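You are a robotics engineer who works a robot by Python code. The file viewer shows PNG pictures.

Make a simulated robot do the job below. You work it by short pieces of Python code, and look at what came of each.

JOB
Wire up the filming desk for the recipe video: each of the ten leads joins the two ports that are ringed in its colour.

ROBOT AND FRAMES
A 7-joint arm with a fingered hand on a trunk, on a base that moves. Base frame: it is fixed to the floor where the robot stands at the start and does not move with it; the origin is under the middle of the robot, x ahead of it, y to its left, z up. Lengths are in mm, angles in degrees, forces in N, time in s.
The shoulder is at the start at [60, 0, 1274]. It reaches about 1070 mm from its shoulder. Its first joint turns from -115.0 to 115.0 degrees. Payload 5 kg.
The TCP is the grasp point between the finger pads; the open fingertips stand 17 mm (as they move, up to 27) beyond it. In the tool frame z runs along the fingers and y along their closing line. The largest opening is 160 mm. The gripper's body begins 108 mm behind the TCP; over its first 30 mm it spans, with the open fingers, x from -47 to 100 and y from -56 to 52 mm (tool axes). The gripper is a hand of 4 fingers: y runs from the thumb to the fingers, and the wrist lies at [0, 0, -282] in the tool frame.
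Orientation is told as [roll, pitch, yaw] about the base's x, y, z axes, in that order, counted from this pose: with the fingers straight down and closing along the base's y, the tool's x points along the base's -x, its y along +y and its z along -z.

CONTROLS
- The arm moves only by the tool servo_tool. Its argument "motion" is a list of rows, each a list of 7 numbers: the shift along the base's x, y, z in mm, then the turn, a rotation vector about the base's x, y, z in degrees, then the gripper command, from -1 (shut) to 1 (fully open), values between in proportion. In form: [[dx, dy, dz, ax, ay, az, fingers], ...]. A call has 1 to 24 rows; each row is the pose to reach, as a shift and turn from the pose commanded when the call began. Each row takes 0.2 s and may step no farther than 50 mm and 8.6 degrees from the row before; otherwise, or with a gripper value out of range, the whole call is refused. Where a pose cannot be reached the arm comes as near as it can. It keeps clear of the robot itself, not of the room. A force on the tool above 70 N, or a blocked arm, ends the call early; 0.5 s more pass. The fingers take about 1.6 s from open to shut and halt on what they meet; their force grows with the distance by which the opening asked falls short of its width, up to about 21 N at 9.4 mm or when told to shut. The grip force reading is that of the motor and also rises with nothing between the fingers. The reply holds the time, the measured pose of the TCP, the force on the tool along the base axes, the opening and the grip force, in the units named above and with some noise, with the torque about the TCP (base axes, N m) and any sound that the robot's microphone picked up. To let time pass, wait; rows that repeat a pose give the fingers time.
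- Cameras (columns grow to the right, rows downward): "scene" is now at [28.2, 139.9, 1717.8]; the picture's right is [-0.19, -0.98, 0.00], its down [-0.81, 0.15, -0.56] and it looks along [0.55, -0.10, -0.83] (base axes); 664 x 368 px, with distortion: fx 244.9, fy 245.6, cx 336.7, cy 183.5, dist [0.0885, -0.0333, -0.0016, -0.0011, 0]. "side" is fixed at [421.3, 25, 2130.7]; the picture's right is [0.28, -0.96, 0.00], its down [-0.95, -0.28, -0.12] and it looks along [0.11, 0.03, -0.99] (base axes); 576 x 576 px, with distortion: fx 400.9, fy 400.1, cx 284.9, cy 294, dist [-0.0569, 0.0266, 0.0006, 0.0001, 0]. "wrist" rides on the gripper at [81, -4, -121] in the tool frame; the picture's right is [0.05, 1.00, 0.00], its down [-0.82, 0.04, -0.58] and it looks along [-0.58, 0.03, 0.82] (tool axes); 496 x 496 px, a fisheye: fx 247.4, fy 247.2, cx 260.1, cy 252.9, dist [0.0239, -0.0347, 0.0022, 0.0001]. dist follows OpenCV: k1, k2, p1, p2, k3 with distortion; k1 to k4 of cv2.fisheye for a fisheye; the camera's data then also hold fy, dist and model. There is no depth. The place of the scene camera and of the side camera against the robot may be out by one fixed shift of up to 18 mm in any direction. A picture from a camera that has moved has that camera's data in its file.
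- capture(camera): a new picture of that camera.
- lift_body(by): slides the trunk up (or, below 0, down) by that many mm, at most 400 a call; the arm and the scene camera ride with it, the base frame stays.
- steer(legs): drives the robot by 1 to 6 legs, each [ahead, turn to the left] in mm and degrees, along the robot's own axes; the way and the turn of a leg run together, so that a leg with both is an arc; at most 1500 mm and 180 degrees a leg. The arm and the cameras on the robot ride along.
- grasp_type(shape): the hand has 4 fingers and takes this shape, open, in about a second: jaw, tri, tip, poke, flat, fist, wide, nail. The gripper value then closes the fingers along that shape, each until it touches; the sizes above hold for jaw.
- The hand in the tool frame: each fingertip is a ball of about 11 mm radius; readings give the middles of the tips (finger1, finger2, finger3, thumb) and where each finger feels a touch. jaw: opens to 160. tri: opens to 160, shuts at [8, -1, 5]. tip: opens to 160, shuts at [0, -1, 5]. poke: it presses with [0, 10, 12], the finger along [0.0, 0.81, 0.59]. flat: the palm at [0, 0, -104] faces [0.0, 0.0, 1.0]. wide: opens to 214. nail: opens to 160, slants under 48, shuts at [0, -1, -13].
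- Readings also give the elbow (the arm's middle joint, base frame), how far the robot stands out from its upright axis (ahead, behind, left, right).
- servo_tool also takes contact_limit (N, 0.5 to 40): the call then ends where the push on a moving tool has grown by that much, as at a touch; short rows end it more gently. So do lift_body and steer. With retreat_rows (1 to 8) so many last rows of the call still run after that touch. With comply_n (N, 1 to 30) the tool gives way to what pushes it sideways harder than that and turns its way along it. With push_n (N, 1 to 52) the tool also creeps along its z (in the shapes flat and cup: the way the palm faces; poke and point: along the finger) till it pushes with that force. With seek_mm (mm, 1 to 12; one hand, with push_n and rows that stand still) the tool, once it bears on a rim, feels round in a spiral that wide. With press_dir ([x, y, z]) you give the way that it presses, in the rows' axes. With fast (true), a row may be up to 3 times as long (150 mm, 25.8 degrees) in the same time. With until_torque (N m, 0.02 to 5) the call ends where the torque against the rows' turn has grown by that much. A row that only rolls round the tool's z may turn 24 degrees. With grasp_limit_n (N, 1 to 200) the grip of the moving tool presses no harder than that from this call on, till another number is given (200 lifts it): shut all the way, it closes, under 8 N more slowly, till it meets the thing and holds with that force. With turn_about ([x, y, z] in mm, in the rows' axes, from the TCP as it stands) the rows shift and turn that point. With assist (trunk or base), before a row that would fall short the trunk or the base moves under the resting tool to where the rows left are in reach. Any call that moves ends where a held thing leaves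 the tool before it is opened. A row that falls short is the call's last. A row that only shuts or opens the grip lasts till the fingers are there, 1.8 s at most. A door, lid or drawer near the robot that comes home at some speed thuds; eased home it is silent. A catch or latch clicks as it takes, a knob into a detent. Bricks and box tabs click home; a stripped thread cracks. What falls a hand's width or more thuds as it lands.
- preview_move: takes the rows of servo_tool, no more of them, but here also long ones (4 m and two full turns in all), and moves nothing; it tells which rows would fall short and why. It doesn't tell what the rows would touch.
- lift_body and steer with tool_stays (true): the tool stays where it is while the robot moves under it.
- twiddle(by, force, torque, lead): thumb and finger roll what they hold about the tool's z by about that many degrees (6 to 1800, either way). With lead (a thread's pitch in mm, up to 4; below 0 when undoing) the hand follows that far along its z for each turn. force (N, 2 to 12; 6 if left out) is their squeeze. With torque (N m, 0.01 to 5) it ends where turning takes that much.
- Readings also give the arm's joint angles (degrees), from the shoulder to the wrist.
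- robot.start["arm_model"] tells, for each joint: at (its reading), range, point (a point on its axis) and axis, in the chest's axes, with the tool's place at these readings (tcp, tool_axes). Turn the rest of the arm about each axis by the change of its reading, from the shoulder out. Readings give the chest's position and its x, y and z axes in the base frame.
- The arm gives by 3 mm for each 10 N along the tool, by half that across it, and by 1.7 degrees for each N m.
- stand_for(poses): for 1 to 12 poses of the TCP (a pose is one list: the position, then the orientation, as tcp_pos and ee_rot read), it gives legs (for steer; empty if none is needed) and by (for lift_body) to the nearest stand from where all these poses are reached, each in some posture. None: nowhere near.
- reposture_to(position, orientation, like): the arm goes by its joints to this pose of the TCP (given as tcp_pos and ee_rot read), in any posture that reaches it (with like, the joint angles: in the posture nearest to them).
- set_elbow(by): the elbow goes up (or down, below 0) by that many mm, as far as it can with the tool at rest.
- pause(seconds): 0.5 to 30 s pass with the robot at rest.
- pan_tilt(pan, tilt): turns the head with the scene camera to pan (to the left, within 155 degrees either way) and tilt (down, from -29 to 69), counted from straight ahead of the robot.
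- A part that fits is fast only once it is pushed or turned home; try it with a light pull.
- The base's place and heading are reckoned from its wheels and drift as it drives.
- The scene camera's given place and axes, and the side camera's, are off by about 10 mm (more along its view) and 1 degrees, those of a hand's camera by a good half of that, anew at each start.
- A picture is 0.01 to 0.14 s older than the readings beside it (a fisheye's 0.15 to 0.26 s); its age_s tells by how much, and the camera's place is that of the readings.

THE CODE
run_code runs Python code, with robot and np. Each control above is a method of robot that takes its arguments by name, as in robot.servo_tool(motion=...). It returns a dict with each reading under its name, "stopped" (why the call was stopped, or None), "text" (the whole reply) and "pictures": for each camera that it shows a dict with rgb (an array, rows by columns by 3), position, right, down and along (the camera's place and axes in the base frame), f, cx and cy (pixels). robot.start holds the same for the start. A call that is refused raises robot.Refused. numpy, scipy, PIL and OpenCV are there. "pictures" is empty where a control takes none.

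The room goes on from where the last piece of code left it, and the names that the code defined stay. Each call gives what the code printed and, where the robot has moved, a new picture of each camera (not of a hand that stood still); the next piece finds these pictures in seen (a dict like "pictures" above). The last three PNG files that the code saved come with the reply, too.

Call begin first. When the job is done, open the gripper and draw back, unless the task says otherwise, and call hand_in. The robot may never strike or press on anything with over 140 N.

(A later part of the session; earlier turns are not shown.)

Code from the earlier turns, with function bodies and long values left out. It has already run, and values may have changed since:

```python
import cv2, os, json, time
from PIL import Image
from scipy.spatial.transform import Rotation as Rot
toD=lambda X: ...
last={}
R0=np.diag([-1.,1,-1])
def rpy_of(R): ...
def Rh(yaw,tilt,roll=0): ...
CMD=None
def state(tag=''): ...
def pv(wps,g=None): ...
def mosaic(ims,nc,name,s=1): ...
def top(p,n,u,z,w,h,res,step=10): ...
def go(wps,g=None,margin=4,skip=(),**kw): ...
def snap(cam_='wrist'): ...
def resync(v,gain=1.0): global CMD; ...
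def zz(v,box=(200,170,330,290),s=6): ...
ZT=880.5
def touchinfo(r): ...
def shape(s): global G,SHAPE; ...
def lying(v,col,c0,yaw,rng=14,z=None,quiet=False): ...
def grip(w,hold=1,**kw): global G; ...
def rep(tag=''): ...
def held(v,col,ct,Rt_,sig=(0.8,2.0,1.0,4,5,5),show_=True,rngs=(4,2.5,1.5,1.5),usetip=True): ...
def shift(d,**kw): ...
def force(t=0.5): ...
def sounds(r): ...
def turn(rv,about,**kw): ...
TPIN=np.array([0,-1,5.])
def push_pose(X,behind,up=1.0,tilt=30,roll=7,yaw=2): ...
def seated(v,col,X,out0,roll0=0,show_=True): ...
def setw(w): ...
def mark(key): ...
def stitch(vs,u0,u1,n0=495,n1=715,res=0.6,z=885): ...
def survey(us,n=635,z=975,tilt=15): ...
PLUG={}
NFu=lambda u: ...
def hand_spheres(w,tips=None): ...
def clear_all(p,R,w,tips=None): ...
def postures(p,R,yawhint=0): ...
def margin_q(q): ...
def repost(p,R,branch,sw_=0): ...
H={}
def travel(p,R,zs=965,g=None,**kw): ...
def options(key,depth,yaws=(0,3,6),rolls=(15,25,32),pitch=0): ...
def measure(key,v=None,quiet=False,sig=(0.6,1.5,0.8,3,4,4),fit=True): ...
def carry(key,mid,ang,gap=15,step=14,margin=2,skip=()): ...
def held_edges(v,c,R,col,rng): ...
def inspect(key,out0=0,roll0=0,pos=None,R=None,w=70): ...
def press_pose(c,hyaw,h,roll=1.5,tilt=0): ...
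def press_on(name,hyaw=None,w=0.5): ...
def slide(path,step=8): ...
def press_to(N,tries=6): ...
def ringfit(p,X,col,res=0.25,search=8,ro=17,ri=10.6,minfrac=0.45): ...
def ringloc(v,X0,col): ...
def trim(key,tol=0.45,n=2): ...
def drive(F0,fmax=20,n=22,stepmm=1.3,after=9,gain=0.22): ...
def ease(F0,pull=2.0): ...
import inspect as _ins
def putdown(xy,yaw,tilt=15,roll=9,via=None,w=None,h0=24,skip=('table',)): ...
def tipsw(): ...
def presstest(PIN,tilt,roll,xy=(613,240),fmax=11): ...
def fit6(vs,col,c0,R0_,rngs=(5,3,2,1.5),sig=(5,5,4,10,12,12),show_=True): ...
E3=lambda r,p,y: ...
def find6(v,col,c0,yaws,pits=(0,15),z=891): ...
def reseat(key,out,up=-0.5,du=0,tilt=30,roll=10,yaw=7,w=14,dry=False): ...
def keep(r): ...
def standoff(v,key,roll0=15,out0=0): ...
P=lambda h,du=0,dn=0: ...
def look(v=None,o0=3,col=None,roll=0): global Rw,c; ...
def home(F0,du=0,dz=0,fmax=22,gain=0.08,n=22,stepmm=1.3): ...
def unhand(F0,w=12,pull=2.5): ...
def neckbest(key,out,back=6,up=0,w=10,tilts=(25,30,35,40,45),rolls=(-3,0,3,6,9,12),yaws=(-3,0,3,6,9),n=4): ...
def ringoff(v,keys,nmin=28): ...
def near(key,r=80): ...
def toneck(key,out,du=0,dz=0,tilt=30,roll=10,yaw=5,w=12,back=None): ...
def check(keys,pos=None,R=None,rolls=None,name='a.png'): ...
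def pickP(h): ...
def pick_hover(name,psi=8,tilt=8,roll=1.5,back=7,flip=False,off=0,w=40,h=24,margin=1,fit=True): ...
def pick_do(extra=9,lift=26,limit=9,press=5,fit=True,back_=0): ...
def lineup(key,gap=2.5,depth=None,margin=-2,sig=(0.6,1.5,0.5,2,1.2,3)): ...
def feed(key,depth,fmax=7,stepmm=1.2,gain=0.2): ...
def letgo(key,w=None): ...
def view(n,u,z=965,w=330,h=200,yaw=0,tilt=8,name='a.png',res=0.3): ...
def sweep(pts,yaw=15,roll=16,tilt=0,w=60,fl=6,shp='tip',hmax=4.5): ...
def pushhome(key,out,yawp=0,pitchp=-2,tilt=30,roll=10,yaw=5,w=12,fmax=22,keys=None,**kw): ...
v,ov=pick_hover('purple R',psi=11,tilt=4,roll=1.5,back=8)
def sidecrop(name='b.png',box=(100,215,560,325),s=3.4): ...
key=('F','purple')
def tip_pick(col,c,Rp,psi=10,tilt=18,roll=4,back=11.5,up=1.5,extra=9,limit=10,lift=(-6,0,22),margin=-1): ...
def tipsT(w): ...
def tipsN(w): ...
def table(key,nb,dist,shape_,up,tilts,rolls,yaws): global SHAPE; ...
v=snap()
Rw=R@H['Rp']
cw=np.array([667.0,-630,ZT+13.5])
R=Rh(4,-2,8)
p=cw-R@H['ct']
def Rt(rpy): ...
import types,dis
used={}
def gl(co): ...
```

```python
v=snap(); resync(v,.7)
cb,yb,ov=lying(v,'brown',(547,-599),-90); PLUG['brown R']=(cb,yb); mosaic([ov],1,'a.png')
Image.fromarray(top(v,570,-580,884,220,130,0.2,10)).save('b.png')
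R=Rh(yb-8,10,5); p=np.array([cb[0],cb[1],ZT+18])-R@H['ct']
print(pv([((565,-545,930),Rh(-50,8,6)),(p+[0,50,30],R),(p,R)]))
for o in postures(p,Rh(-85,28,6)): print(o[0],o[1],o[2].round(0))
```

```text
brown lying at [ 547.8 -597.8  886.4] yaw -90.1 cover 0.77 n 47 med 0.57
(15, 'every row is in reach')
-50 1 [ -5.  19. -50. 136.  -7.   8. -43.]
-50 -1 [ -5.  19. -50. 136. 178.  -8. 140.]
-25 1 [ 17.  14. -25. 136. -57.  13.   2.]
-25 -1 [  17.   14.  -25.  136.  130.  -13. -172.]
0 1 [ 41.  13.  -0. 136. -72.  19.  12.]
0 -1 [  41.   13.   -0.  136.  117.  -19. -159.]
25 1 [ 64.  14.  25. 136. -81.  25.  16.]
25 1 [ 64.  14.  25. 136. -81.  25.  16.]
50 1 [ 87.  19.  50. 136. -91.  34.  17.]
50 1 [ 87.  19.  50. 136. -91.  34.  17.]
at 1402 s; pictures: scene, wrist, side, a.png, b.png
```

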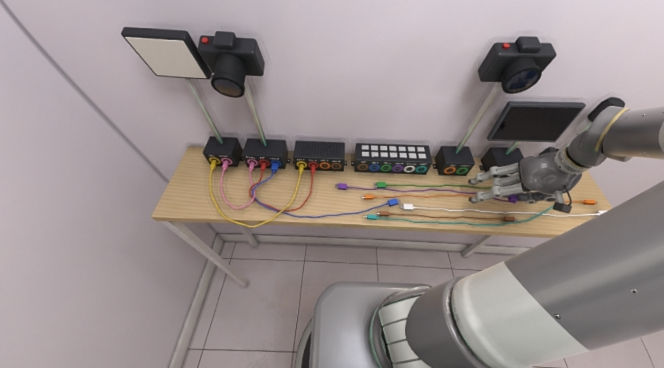

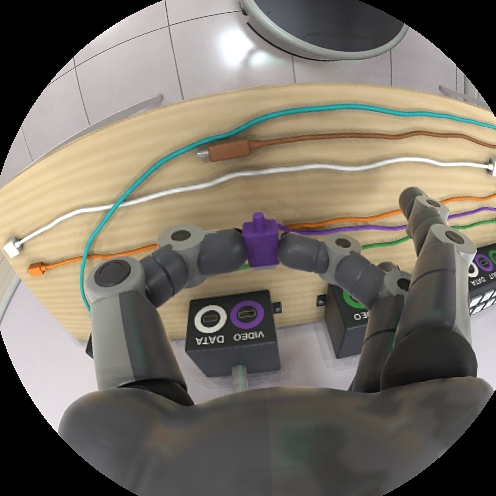

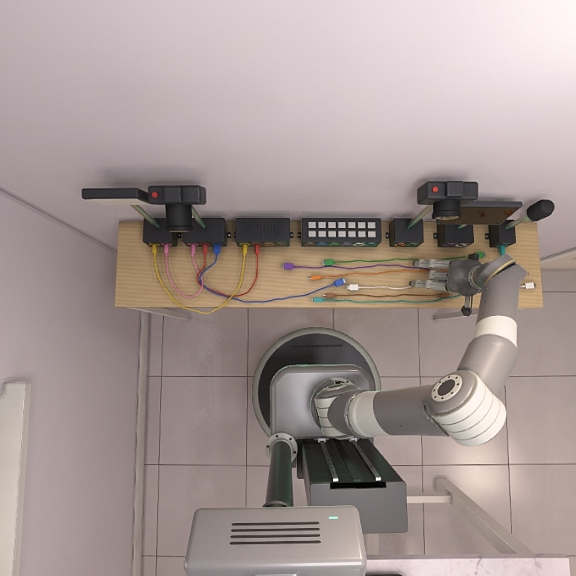

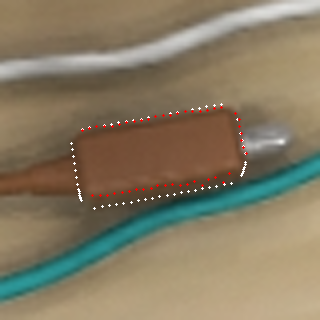

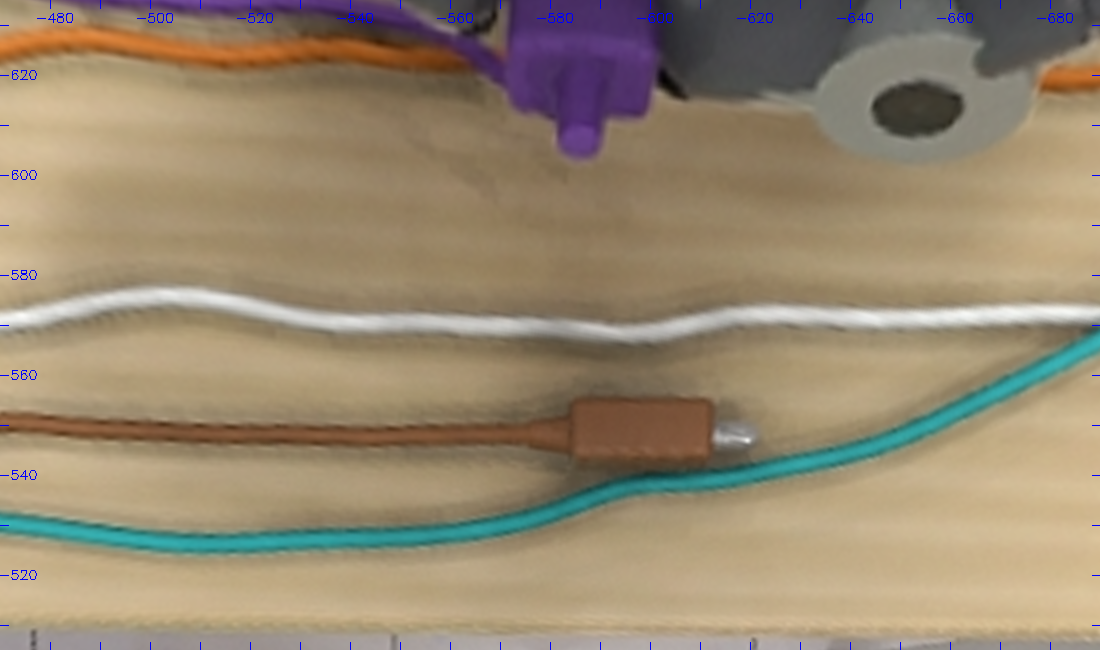

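```python
R=Rh(-98,8,8); p=np.array([cb[0],cb[1],ZT+19.5])-R@H['ct']
go([((570,-555,932),Rh(-50,6,7)),(p+[0,55,32],R),(p+[0,0,22],R)],step=10,astep=4.5,margin=2,contact_limit=3); force(); v=snap(); resync(v,.8); state()
H['ct'],H['Rp'],im=held(v,'purple',H['ct'],H['Rp'],sig=(1.5,1.5,1.5,4,4,5))
print('plug centre',(v['tcp']+v['R']@H['ct']).round(1))
mosaic([im,cv2.resize(zz(v,(190,160,330,300),4),(648,648))],2,'a.png'); sidecrop('b.png'); print(clear_all(p,R,14.8))
```

```text
p [ 549.4 -603.7  912.7] rpy [  7.9  -7.9 -97.7] F [0.1 0.  0.1] w 14.8 f 6.8 q [ 62  14  14 123 -18  37 -43]
purple held: d [ 0.4 -0.2 -0.4  0.6  1.1 -0.1] n 79 15 med 0.27 rpy [  4.2   4.7 -89.2] pinch [ 2.4 -1.2  2.7]
plug centre [ 547.1 -598.6  922.4]
{('f1', 'table'): 4.4, ('th', 'table'): 7.8}
at 1410 s; pictures: scene, wrist, side, a.png, b.png
```

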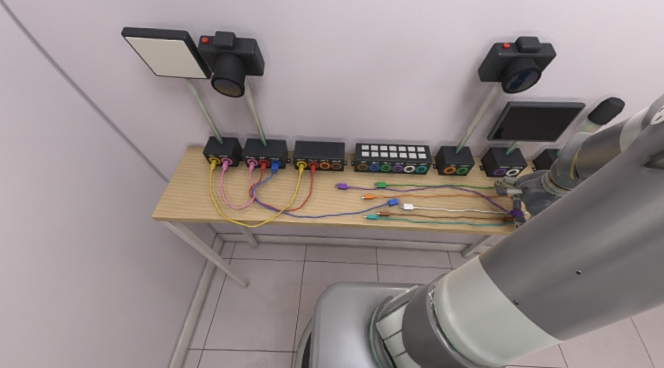

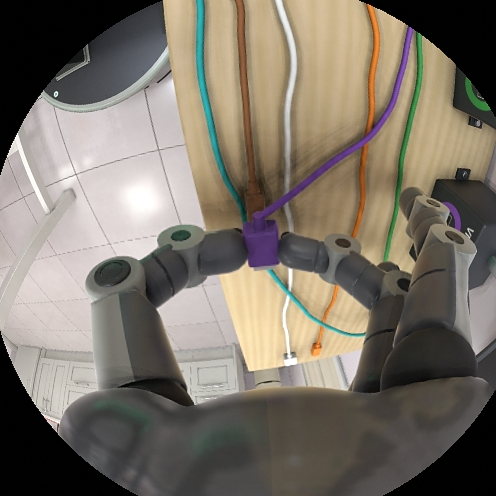

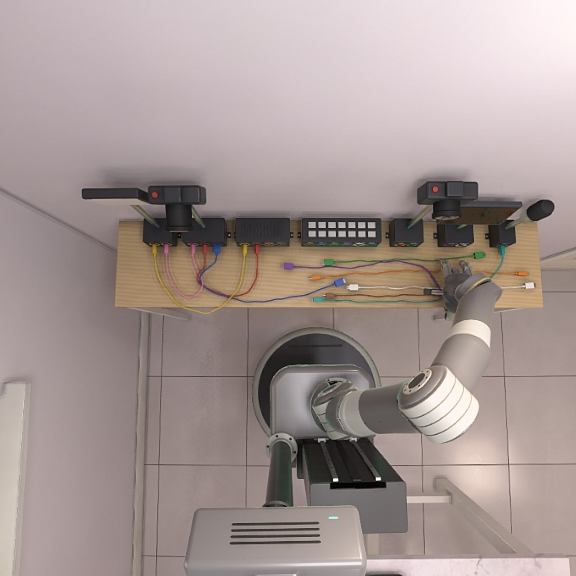

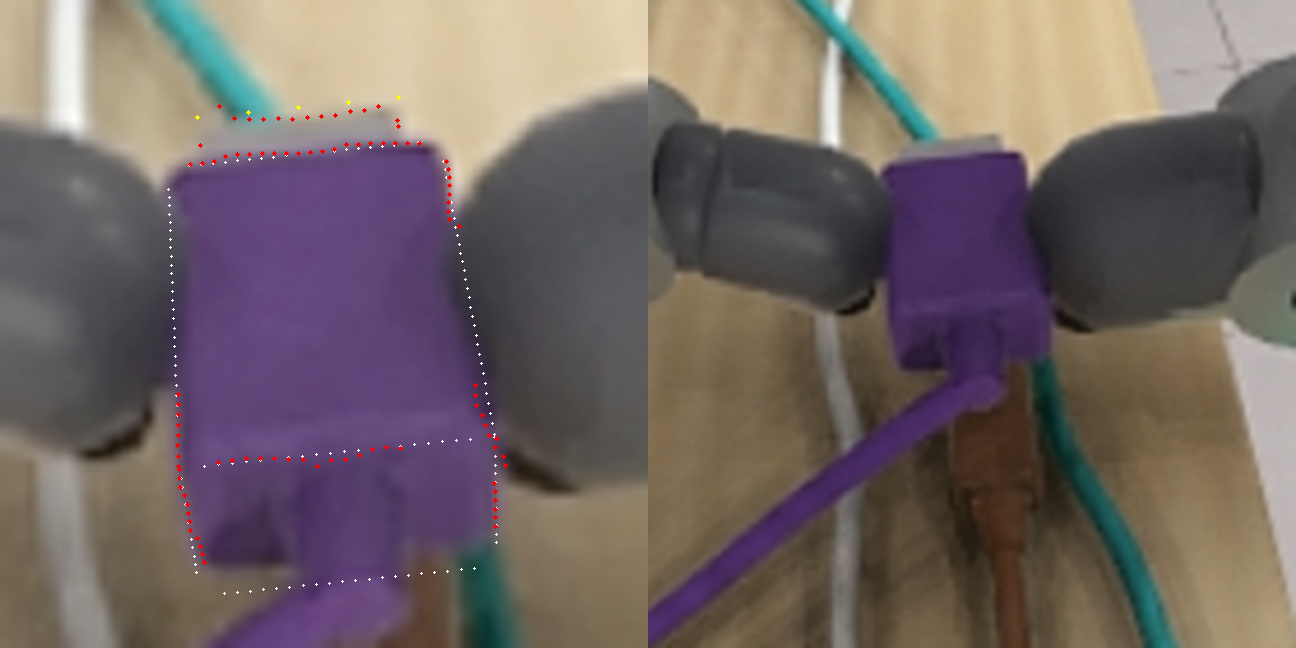

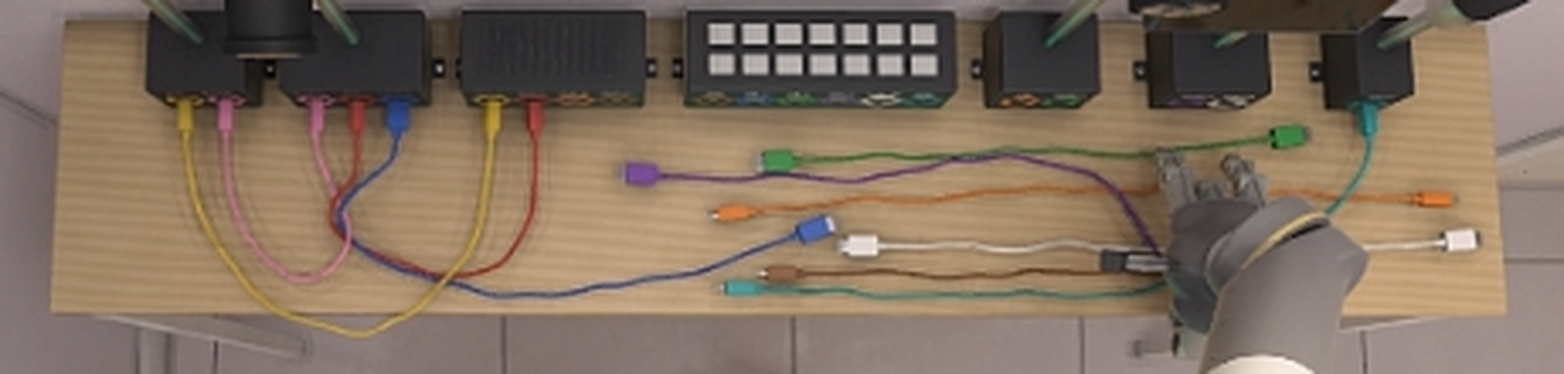

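```python
Image.fromarray(top(v,550,-580,892,90,70,0.12,10)).save('b.png')
cw=v['tcp']+v['R']@H['ct']; d=np.array([cb[0]+0.3-cw[0],cb[1]-cw[1],0]); print(d.round(1))
go([(CMD[0]+d+[0,0,-15],CMD[1])],step=4,margin=None,check=False); v=snap(); cw=v['tcp']+v['R']@H['ct']; print(cw.round(1)); F0=force()
for k in range(9):
    shift([0,0,-1.3]); F=force()-F0; v=snap(); cw=v['tcp']+v['R']@H['ct']; print(F.round(1),(cw-[0,0,ZT]).round(1)); touchinfo(last) if F[2]>0.8 else None
    if F[2]>0.8 or cw[2]-ZT<17.8: break
mosaic([zz(v,(190,160,330,300),5)],1,'a.png')
```

```text
[1.1 0.8 0. ]
[ 547.4 -597.9  906.2]
[-0.4  0.3 -0.1] [ 548.8 -598.3   25. ]
[-0.4  0.1  0.2] [ 548.5 -598.1   23.7]
[-0.   0.2  0.4] [ 547.7 -598.2   22.9]
[-0.   0.2 -0. ] [ 548.6 -597.9   21. ]
[ 0.1 -0.   0.1] [ 548.9 -597.9   19.5]
[-0.1  0.3  0.7] [ 548.9 -597.4   18.6]
[0.1 0.  1.9] [ 548.6 -597.5   18.2]
   f2 at [-0.7, 7.9, -13.4] rel [-1.4 -7.6 -1.6] world [ 557.7 -602.4  903.6]
   th at [1.3, -10.8, -14.4] rel [1.6 9.9 0.5] world [ 539.4 -598.2  901.8]
at 1422 s; pictures: scene, wrist, side, b.png, a.png
```

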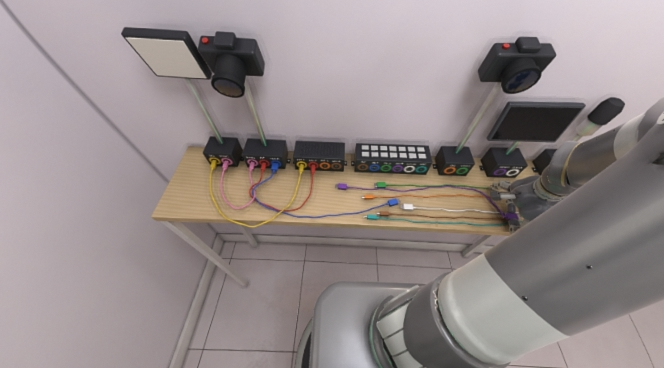

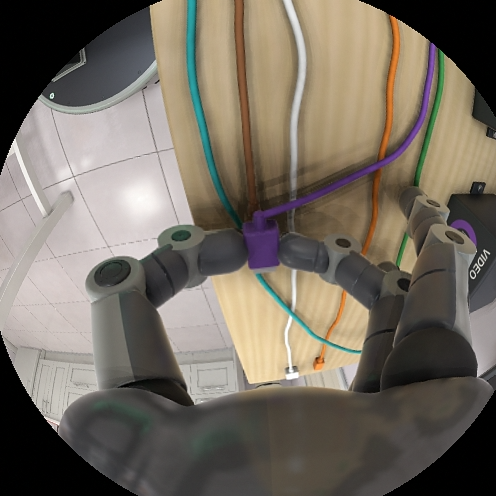

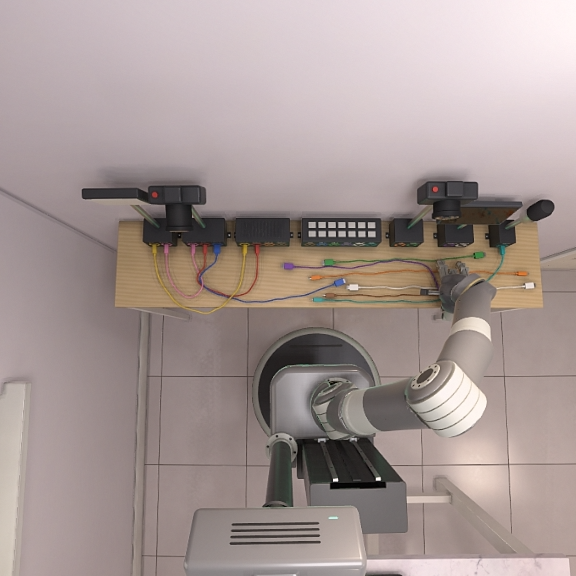

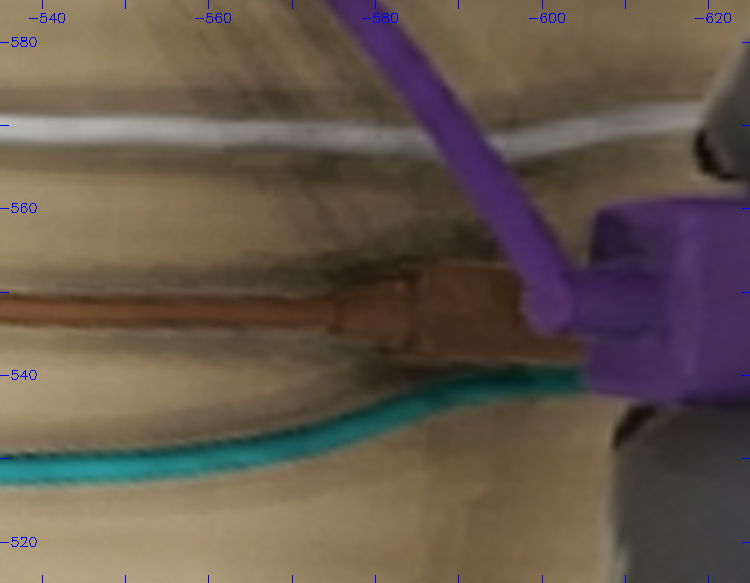

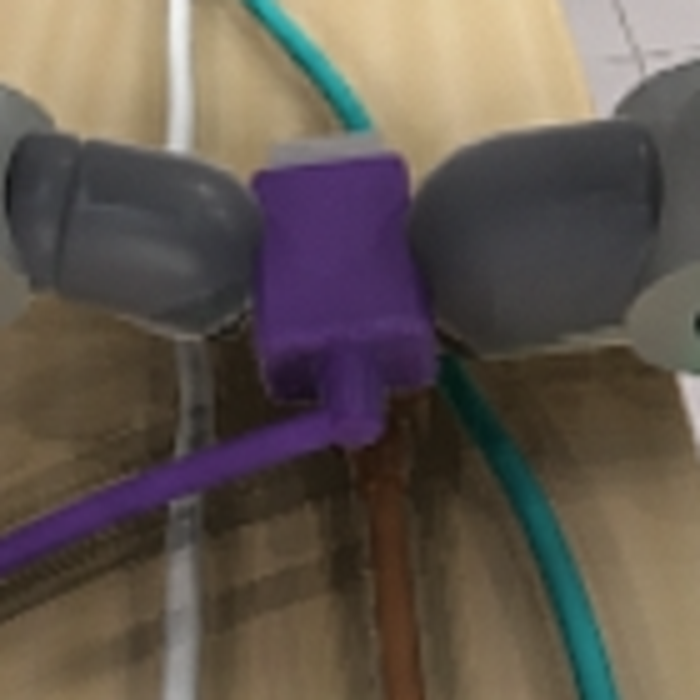

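```python
shift([0,0,0.4]); grip(22,hold=1); v1=snap(); grip(30,hold=1); shift([0,0,10],step=3); shift([0,0,22],step=8); force(); v2=snap(); resync(v2,.8)
mosaic([zz(x,(190,160,330,300),5) for x in (v1,v2)],2,'a.png')
c,R,ims=fit6([v2],'purple',(548.5,-598,ZT+17.7),E3(0,0,-90),rngs=(4,3,2,1.5,1.5),sig=(4,4,1,4,4,10)); mosaic(ims,1,'b.png')
```

```text
purple at [ 548.8 -596.7  898.2] h 17.7 rpy [ -3.6  -3.4 -95. ] n 41 med 0.58
at 1429 s; pictures: scene, wrist, side, a.png, b.png
```

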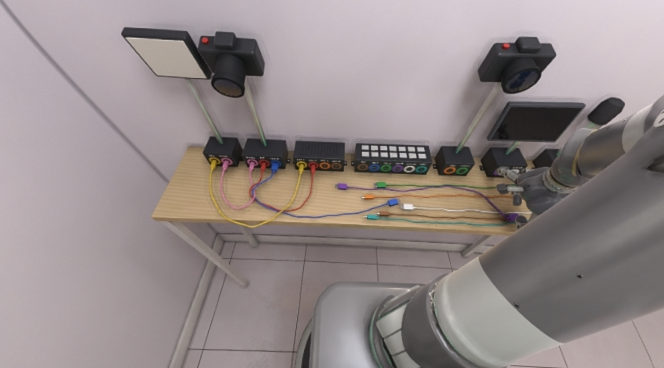

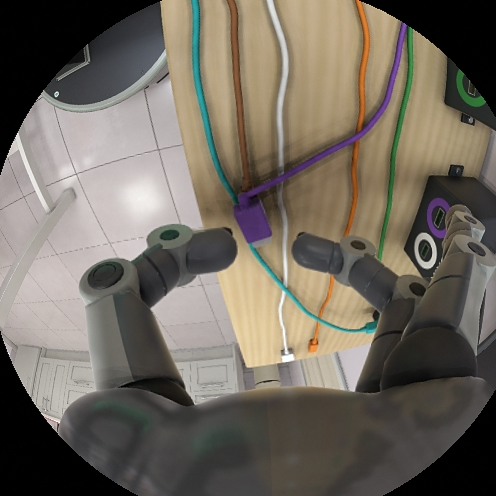

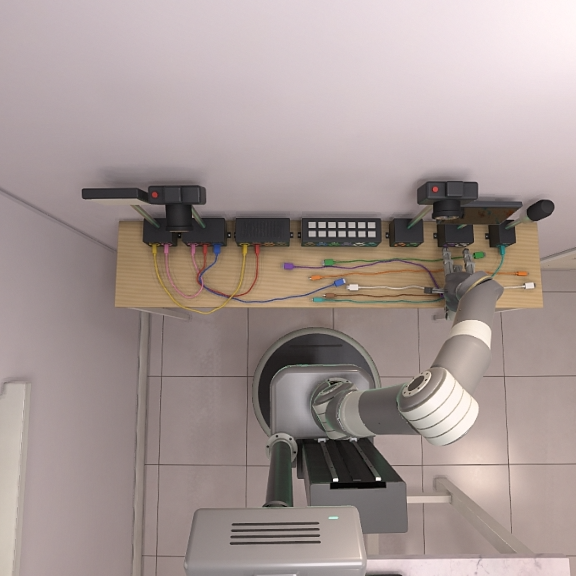

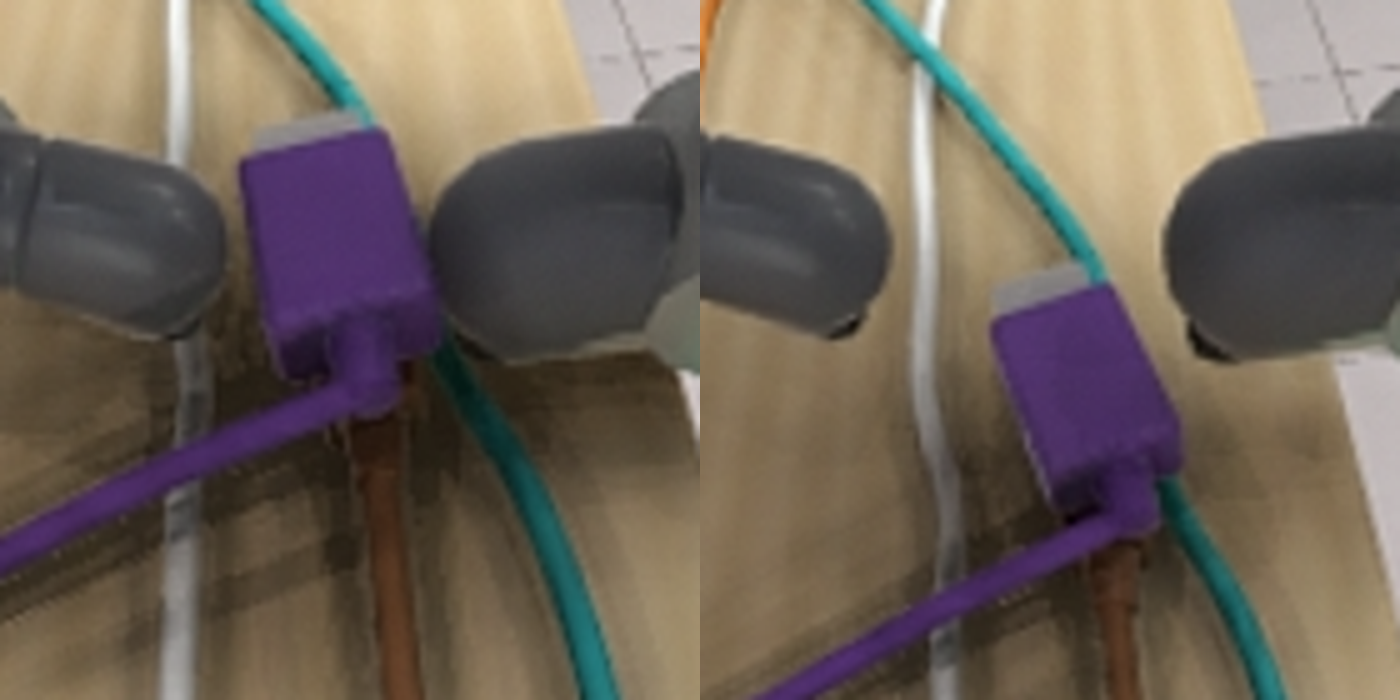

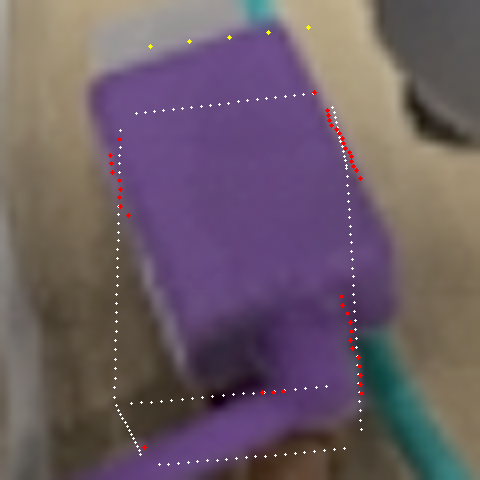

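```python
c,R,ims=find6(v2,'purple',(548.5,-601),(-85,-78,-70),pits=(0,),z=ZT+17.7)
go([((548,-600,965),Rh(-85,15,6))],margin=2); shape('tip'); setw(50)
Rg=Rh(-75,28,6); go([(np.array([547,-590,ZT+50])-Rg@TPIN,Rg)],margin=1); force(); v3=snap(); resync(v3,.8)
c,R,ims=fit6([v2,v3],'purple',c,R,rngs=(3,2,1.5,1.5),sig=(4,4,1,3,3,10)); mosaic(ims,2,'a.png'); state()
```

```text
purple at [ 547.7 -605.2  896.9] h 16.4 rpy [ -0.2  -1.4 -76.3] n 125 med 0.25
purple at [ 547.6 -604.   898.6] h 18.1 rpy [ -1.9   0.6 -76.4] n 228 med 0.26
 p [ 546.4 -587.3  936.3] rpy [  6.  -28.2 -74.9] F [-0.   0.2 -0.1] w 49.4 f 0.1 q [ 56   4  14 138 -49  18 -22]
at 1436 s; pictures: scene, wrist, side, a.png
```

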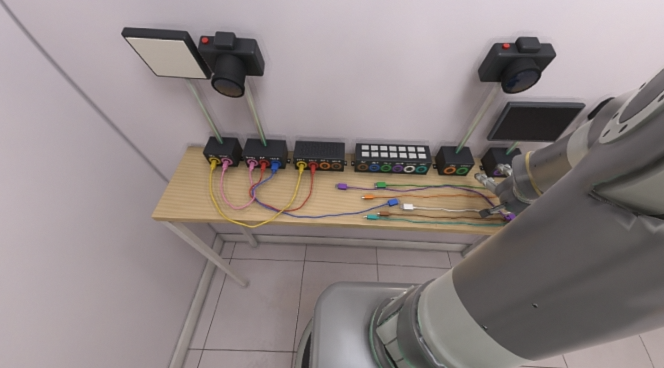

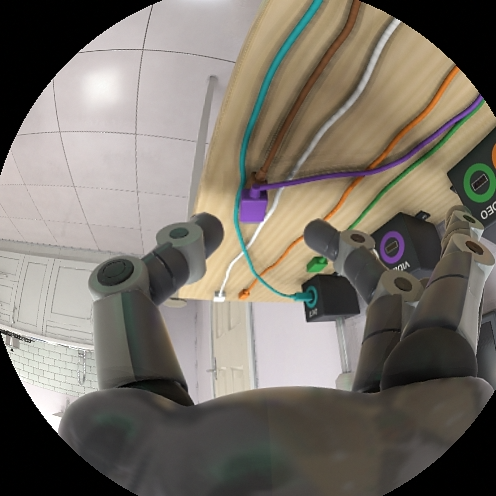

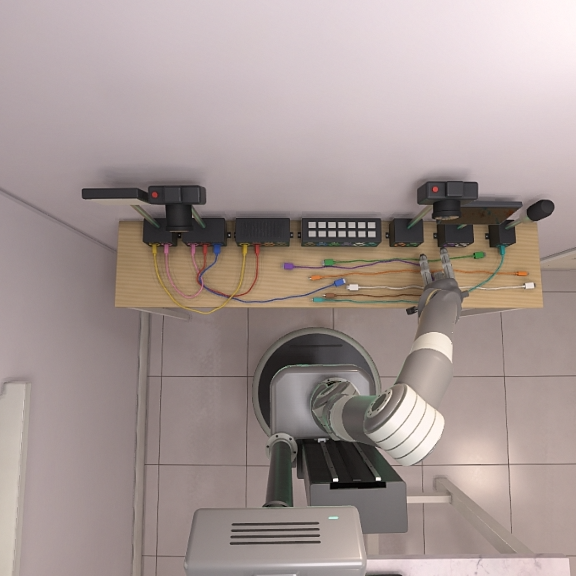

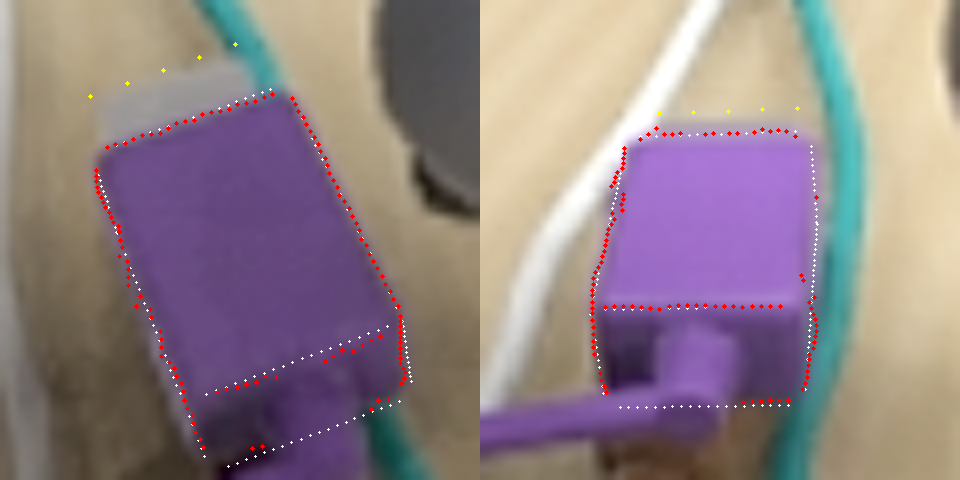

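```python
ims=tip_pick('purple',c,E3(0,0,-76.4),psi=6,tilt=28,roll=5,back=9.5,up=0.3,extra=7,limit=10,lift=(0,0,22)); mosaic(ims,len(ims),'a.png',0.8); rep()
```

```text
pinch height 18.4 {('th', 'table'): 5.2, ('f2', 'table'): 9.3}
at [-9.4 -0.3 -0.3] None
shut p [ 544.8 -591.9  902.6] rpy [  5.1 -28.  -70.5] F [ 0.1  0.1 -0.3] w 14.1 f 9.8 q [ 51   8   7 139 -62  12 -10]
   tips [[29.9, 96.9, 4.4], [0.0, 17.6, 7.0], [-30.5, 96.0, 4.0], [-0.3, -19.8, 4.3]]
   f2 at [-1.5, 8.8, 5.7] rel [-1.5 -8.8 -1.3] world [ 554.7 -592.2  899. ]
   th at [0.9, -10.2, 4.2] rel [ 1.2  9.6 -0.1] world [ 536.1 -596.7  897.7]
lifted p [ 545.5 -591.6  924.6] rpy [  5.  -27.9 -70.6] F [0.2 0.1 0. ] w 14.1 f 10.2 q [ 56   5  13 138 -49  15 -26]
purple held: d [-0.2  0.8  0.  -2.7 -0.5  8. ] n 73 0 med 0.26 rpy [ -2.8  -0.3 -68.3] pinch [-9.4 -0.8  0.2]
skew 0.2
 p [ 545.5 -591.6  924.6] rpy [  5.  -27.9 -70.6] F [0.2 0.1 0. ] w 14.1 f 10.2 q [ 56   5  13 138 -49  15 -26]
   tips [[29.9, 94.8, 4.3], [0.0, 17.6, 7.0], [-30.3, 94.2, 4.8], [-0.3, -19.8, 4.3]]
   f2 at [-0.9, 9.1, 6.3] rel [-0.9 -8.5 -0.7] world [ 555.7 -591.6  920.2]
   th at [0.9, -9.8, 4.9] rel [ 1.2 10.   0.6] world [ 537.3 -596.5  919.1]
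at 1446 s; pictures: scene, wrist, side, a.png
```

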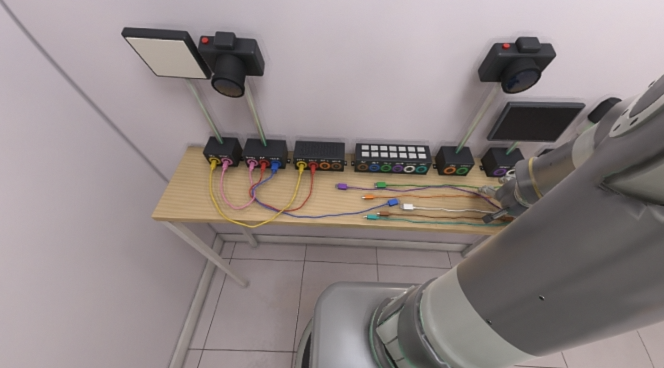

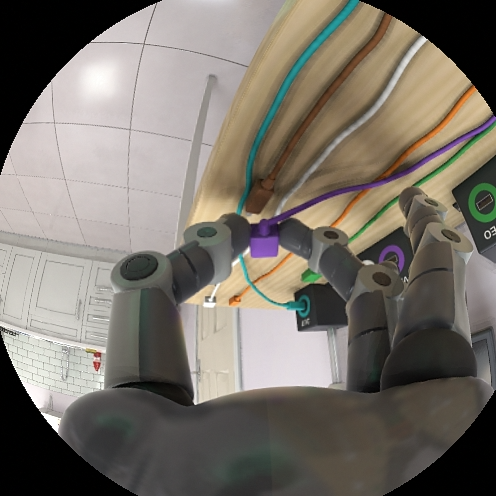

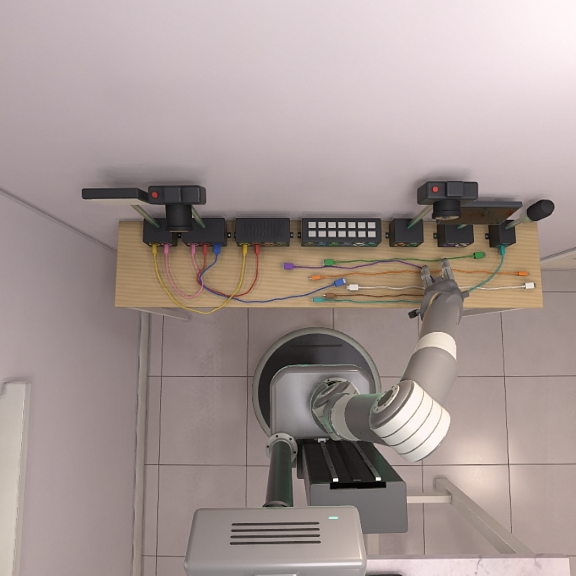

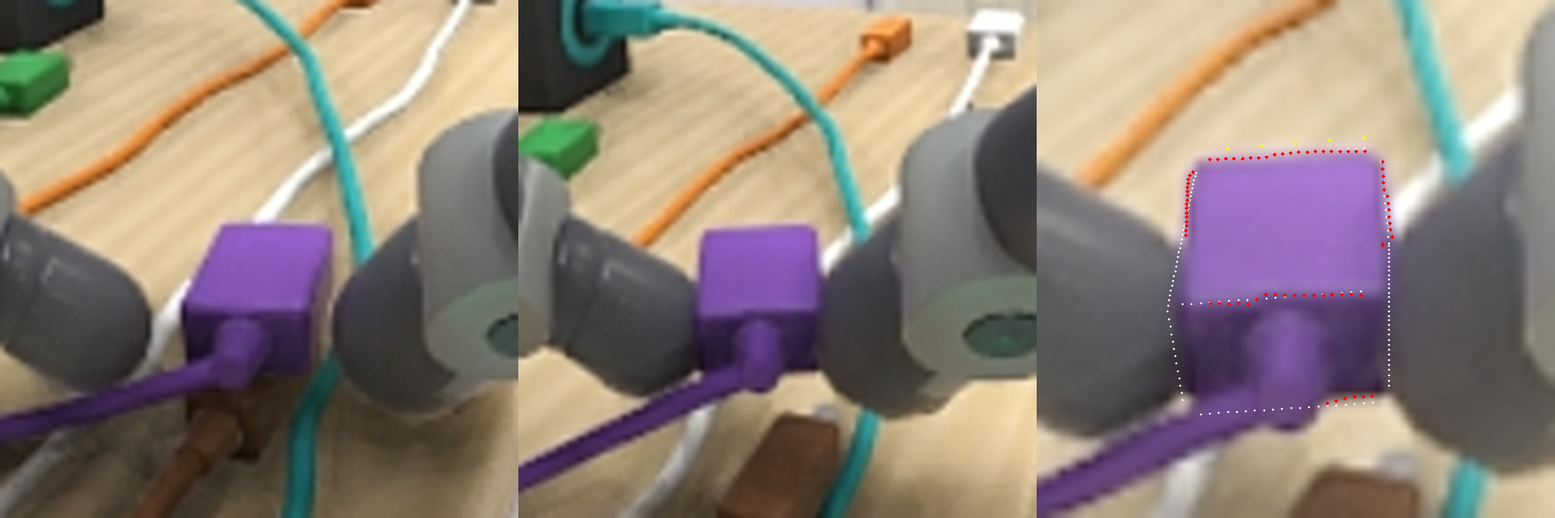

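```python
options(key,5,yaws=(3,6,8),rolls=(0,3),pitch=0)
options(key,5,yaws=(6,),rolls=(0,3),pitch=-4)
im=carry(key,[((575,-605,935),Rh(-35,22,7)),((625,-615,930),Rh(0,26,8))],dict(dyaw=7,dpitch=-2,droll=2),gap=12,step=12); mosaic([im],1,'a.png'); rep()
```

```text
roll 0 yaw 3 [  8. -27.  -1.] {('f3', 'E'): -3.2}
roll 0 yaw 6 [  8. -27.   2.] {('f3', 'E'): 1.6}
roll 0 yaw 8 [  8. -27.   4.] {('f3', 'E'): 4.7}
roll 3 yaw 3 [ 11. -27.  -2.] {('f3', 'E'): -2.7}
roll 3 yaw 6 [ 11. -27.   1.] {('f3', 'E'): 1.9}
roll 3 yaw 8 [ 11. -27.   3.] {('f3', 'E'): 5.0}
roll 0 yaw 6 [  8. -31.   2.] {('f3', 'E'): 3.4}
roll 3 yaw 6 [ 12. -31.   0.] {('f3', 'E'): 4.0}
pre p [ 653.6 -618.7  913. ] rpy [ 10.8 -29.5   1.5] F [ 0.5  0.3 -0.5] w 14.1 f 9.9 q [  98   40   52  107  -12   44 -160]
purple held: d [-0.1 -0.1 -0.5  0.  -1.7  1.5] n 81 0 med 0.26 rpy [ 2.2 -4.   7.8] pinch [-9.3 -0.8  0.7]
ring [ 701.1 -612.6  910.1] Xr [ 700.9 -612.7  910.2] n 52
tip-port [-12.9  -0.3  -0.1]
 p [ 653.9 -618.9  913.4] rpy [ 10.8 -29.6   1.6] F [ 0.   0.1 -0.3] w 14.1 f 10.0 q [  98   40   52  107  -12   44 -160]
   tips [[29.9, 94.8, 4.3], [0.0, 17.6, 7.0], [-30.3, 94.2, 4.8], [-0.3, -19.8, 4.3]]
   f2 at [0.0, 9.4, 6.2] rel [ 0.  -8.2 -0.8] world [ 655.7 -608.5  909.6]
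   th at [0.3, -9.8, 4.1] rel [ 0.6 10.  -0.2] world [ 656.8 -627.7  908.2]
at 1451 s; pictures: scene, wrist, side, a.png
```

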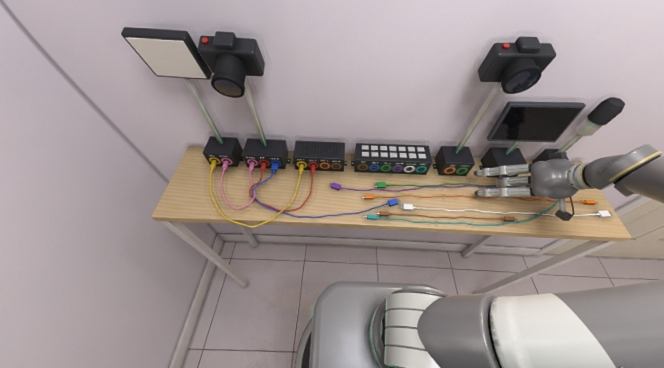

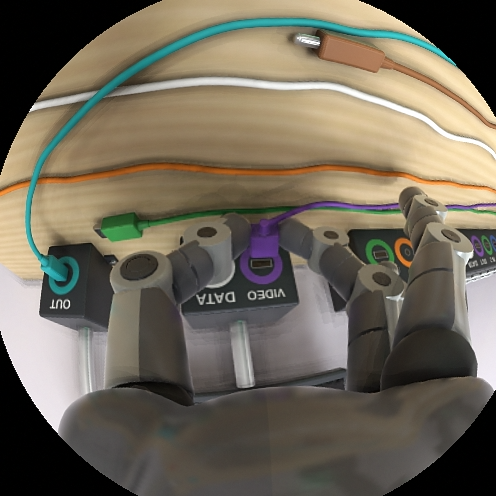

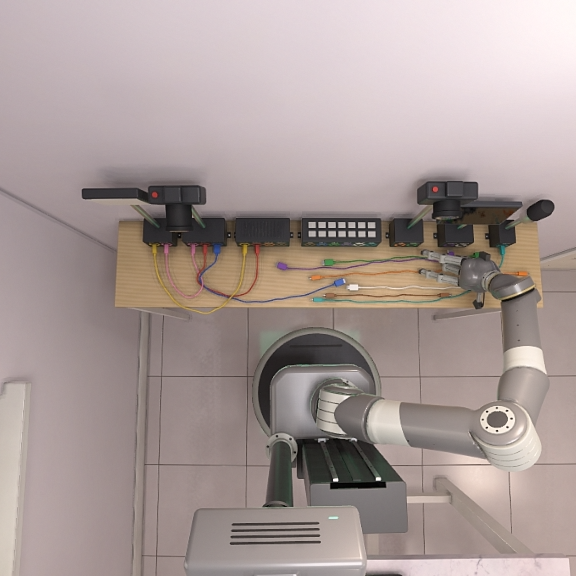

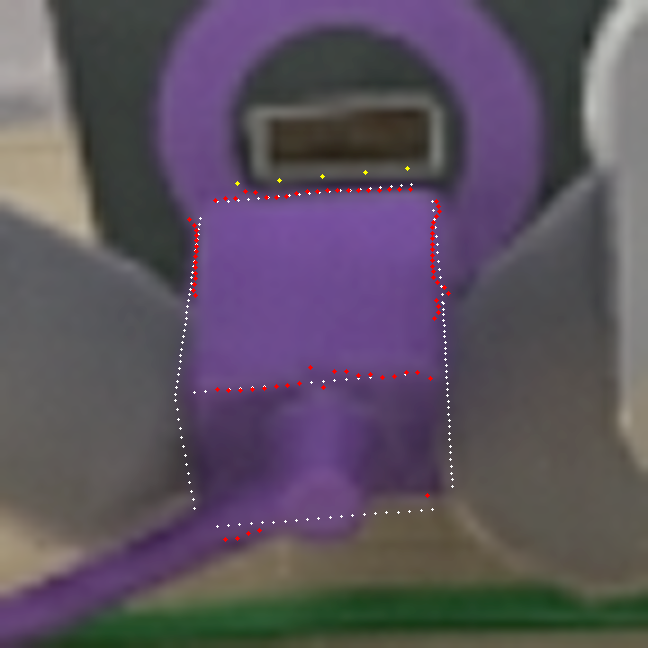

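```python
H['ang']=dict(dyaw=6,dpitch=-3,droll=1)
ims=lineup(key,gap=2.5,depth=5,margin=-1,sig=(0.6,1.5,0.5,2,1.0,3))
im=feed(key,6,fmax=7); mosaic([ims[1],im],2,'a.png'); rep()
```

```text
purple held: d [ 0.  -0.1 -0.   0.3  0.1  0.4] n 75 2 med 0.26 rpy [ 2.4 -3.9  8.2] pinch [-9.3 -0.7  0.7]
ring [ 701.1 -612.5  909.9] Xr [ 700.4 -612.6  910.1] n 49
tip-port [-12.8  -0.3   0.2]
at depth 5 [  9. -29.  -0.] {('f3', 'E'): -0.8}
purple held: d [-0.1  0.   0.1  0.8 -0.5 -0.9] n 70 0 med 0.29 rpy [ 1.7 -3.3  4.7] pinch [-9.2 -0.7  0.6]
ring [ 701.1 -612.8  909.8] Xr [ 700.1 -613.   910.3] n 40
tip-port [-2.  -0.4  0.9]
purple held: d [ 0.   0.3  0.  -0.2  0.1 -0.6] n 75 0 med 0.27 rpy [ 1.5 -3.4  4.2] pinch [-9.2 -1.1  0.6]
ring [ 701.1 -612.9  910.7] Xr [ 701.5 -612.8  910.5] n 43
tip-port [-1.5  0.7 -0.7]
-0.4:(-0.2,-0.2,0.3) 0.9:(0.1,-0.0,-0.2) 2.1:(0.1,0.2,0.0) 2.7:(-1.3,-0.4,0.0) 3.3:(-2.5,0.3,0.6) 3.4:(-5.0,0.5,0.3) 3.5:(-7.6,0.5,0.5)
purple held: d [-0.4  0.3 -0.1  1.5 -0.8  0.8] n 73 0 med 0.26 rpy [ 2.9 -4.1  5.1] pinch [-8.8 -1.3  0.7]
ring [ 701.1 -612.9  910.7] Xr [ 699.8 -613.1  911.3] n 38
tip-port [ 3.5  1.1 -0.2]
 p [ 669.9 -616.8  914. ] rpy [  8.9 -28.7   0. ] F [-7.5  0.6  0.6] w 14.0 f 10.3 q [  94   38   51  108  -11   40 -154]
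   tips [[29.9, 94.8, 4.3], [0.0, 17.6, 7.0], [-30.3, 94.2, 4.8], [-0.3, -19.8, 4.3]]
   f2 at [-1.0, 8.9, 6.3] rel [-1.  -8.7 -0.7] world [ 673.1 -607.   910.2]
   th at [1.3, -10.4, 3.6] rel [ 1.6  9.4 -0.7] world [ 671.3 -626.5  908.8]
at 1462 s; pictures: scene, wrist, side, a.png
```

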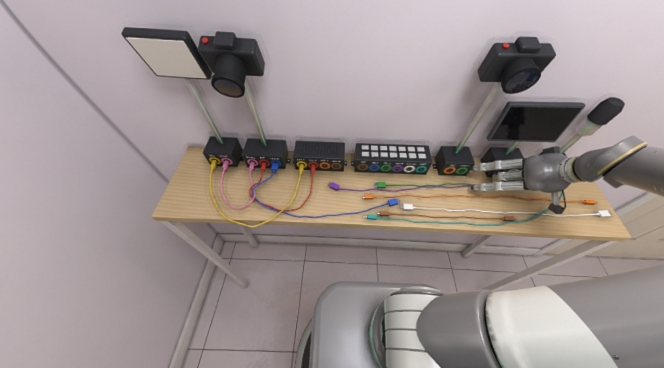

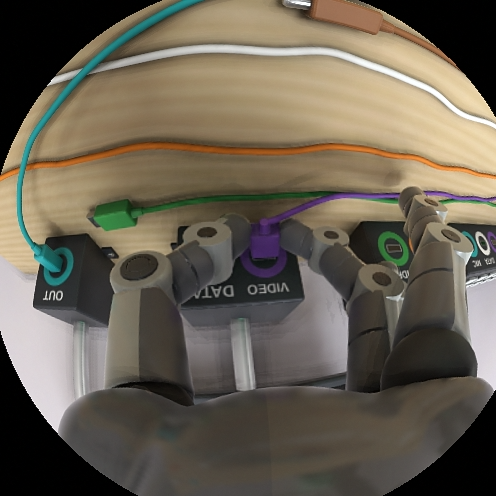

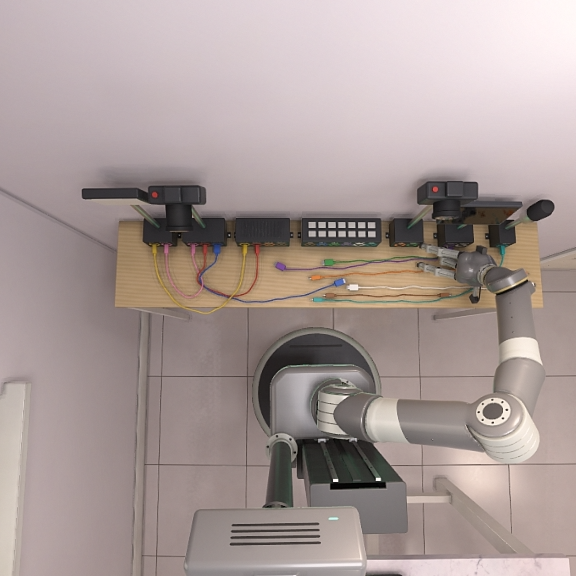

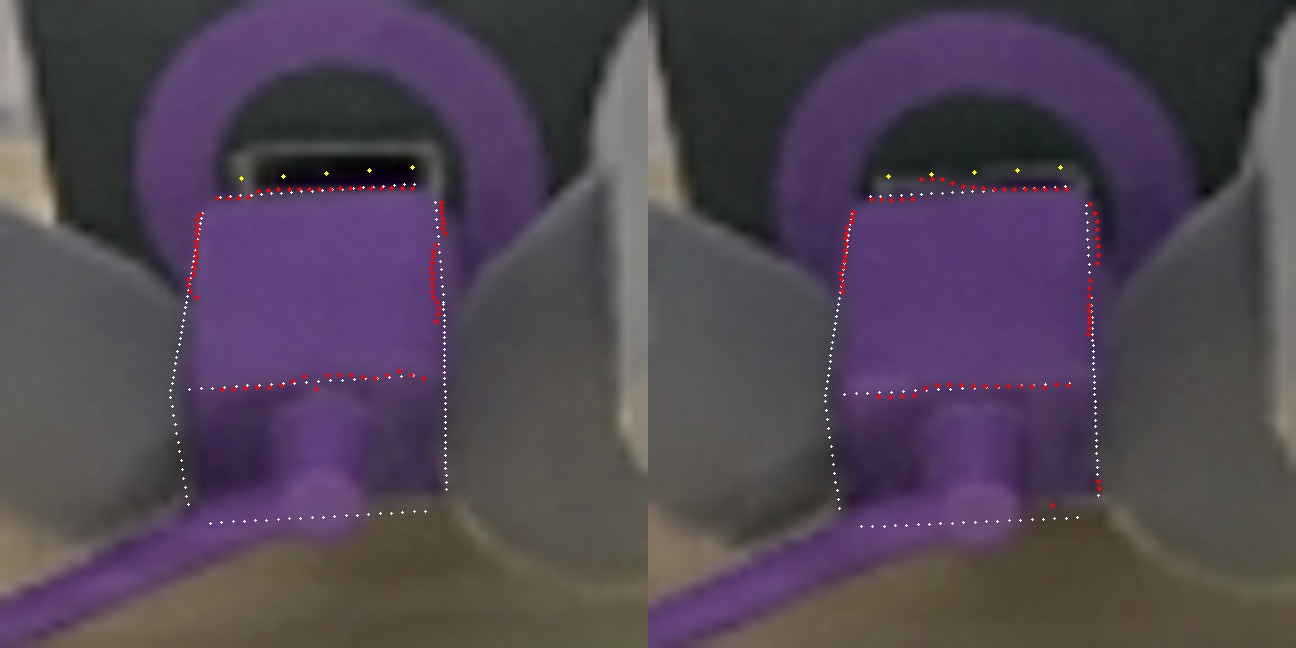

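```python
F0=H['F0']; F=force(1.0)-F0; print(F.round(1),toD(last['moment']).round(3))
shift([-2.2,0,0]); F=force()-F0; print(F.round(1),toD(last['moment']).round(3))
for d in ([0,0,1.5],[0,0,-3],[0,0,1.5],[0,1.5,0],[0,-3,0],[0,1.5,0]):
    shift(d); F=force()-F0; print(d,F.round(1),toD(last['moment']).round(3))
v,X,e,im=measure(key,sig=(1.5,1.5,1,3,2,4)); mosaic([im],1,'a.png')
```

```text
[-7.2  0.4  0.3] [-0.02  0.03  0.02]
[-3.6  0.2  0.9] [-0.01 -0.02  0.  ]
[0, 0, 1.5] [-3.2  0.5 -0.3] [-0.    0.06  0.02]
[0, 0, -3] [-3.5  0.7  0.6] [-0.01 -0.02  0.01]
[0, 0, 1.5] [-3.  0.  0.] [-0.03 -0.03  0.03]
[0, 1.5, 0] [-3.  -0.7 -0.1] [-0.02  0.01 -0.01]
[0, -3, 0] [-3.3  1.9  0.7] [-0.01 -0.01  0.06]
[0, 1.5, 0] [-1.8  0.5  0.4] [-0.02  0.01  0.02]
purple held: d [-0.1 -0.4  0.2 -0.9  0.6  0.1] n 67 0 med 0.38 rpy [ 2.  -3.6  5.2] pinch [-8.7 -0.9  0.5]
ring [ 701.1 -613.1  910.8] Xr [ 701.  -613.1  910.9] n 38
tip-port [ 3.2  0.7 -0.1]
at 1471 s; pictures: scene, wrist, side, a.png
```

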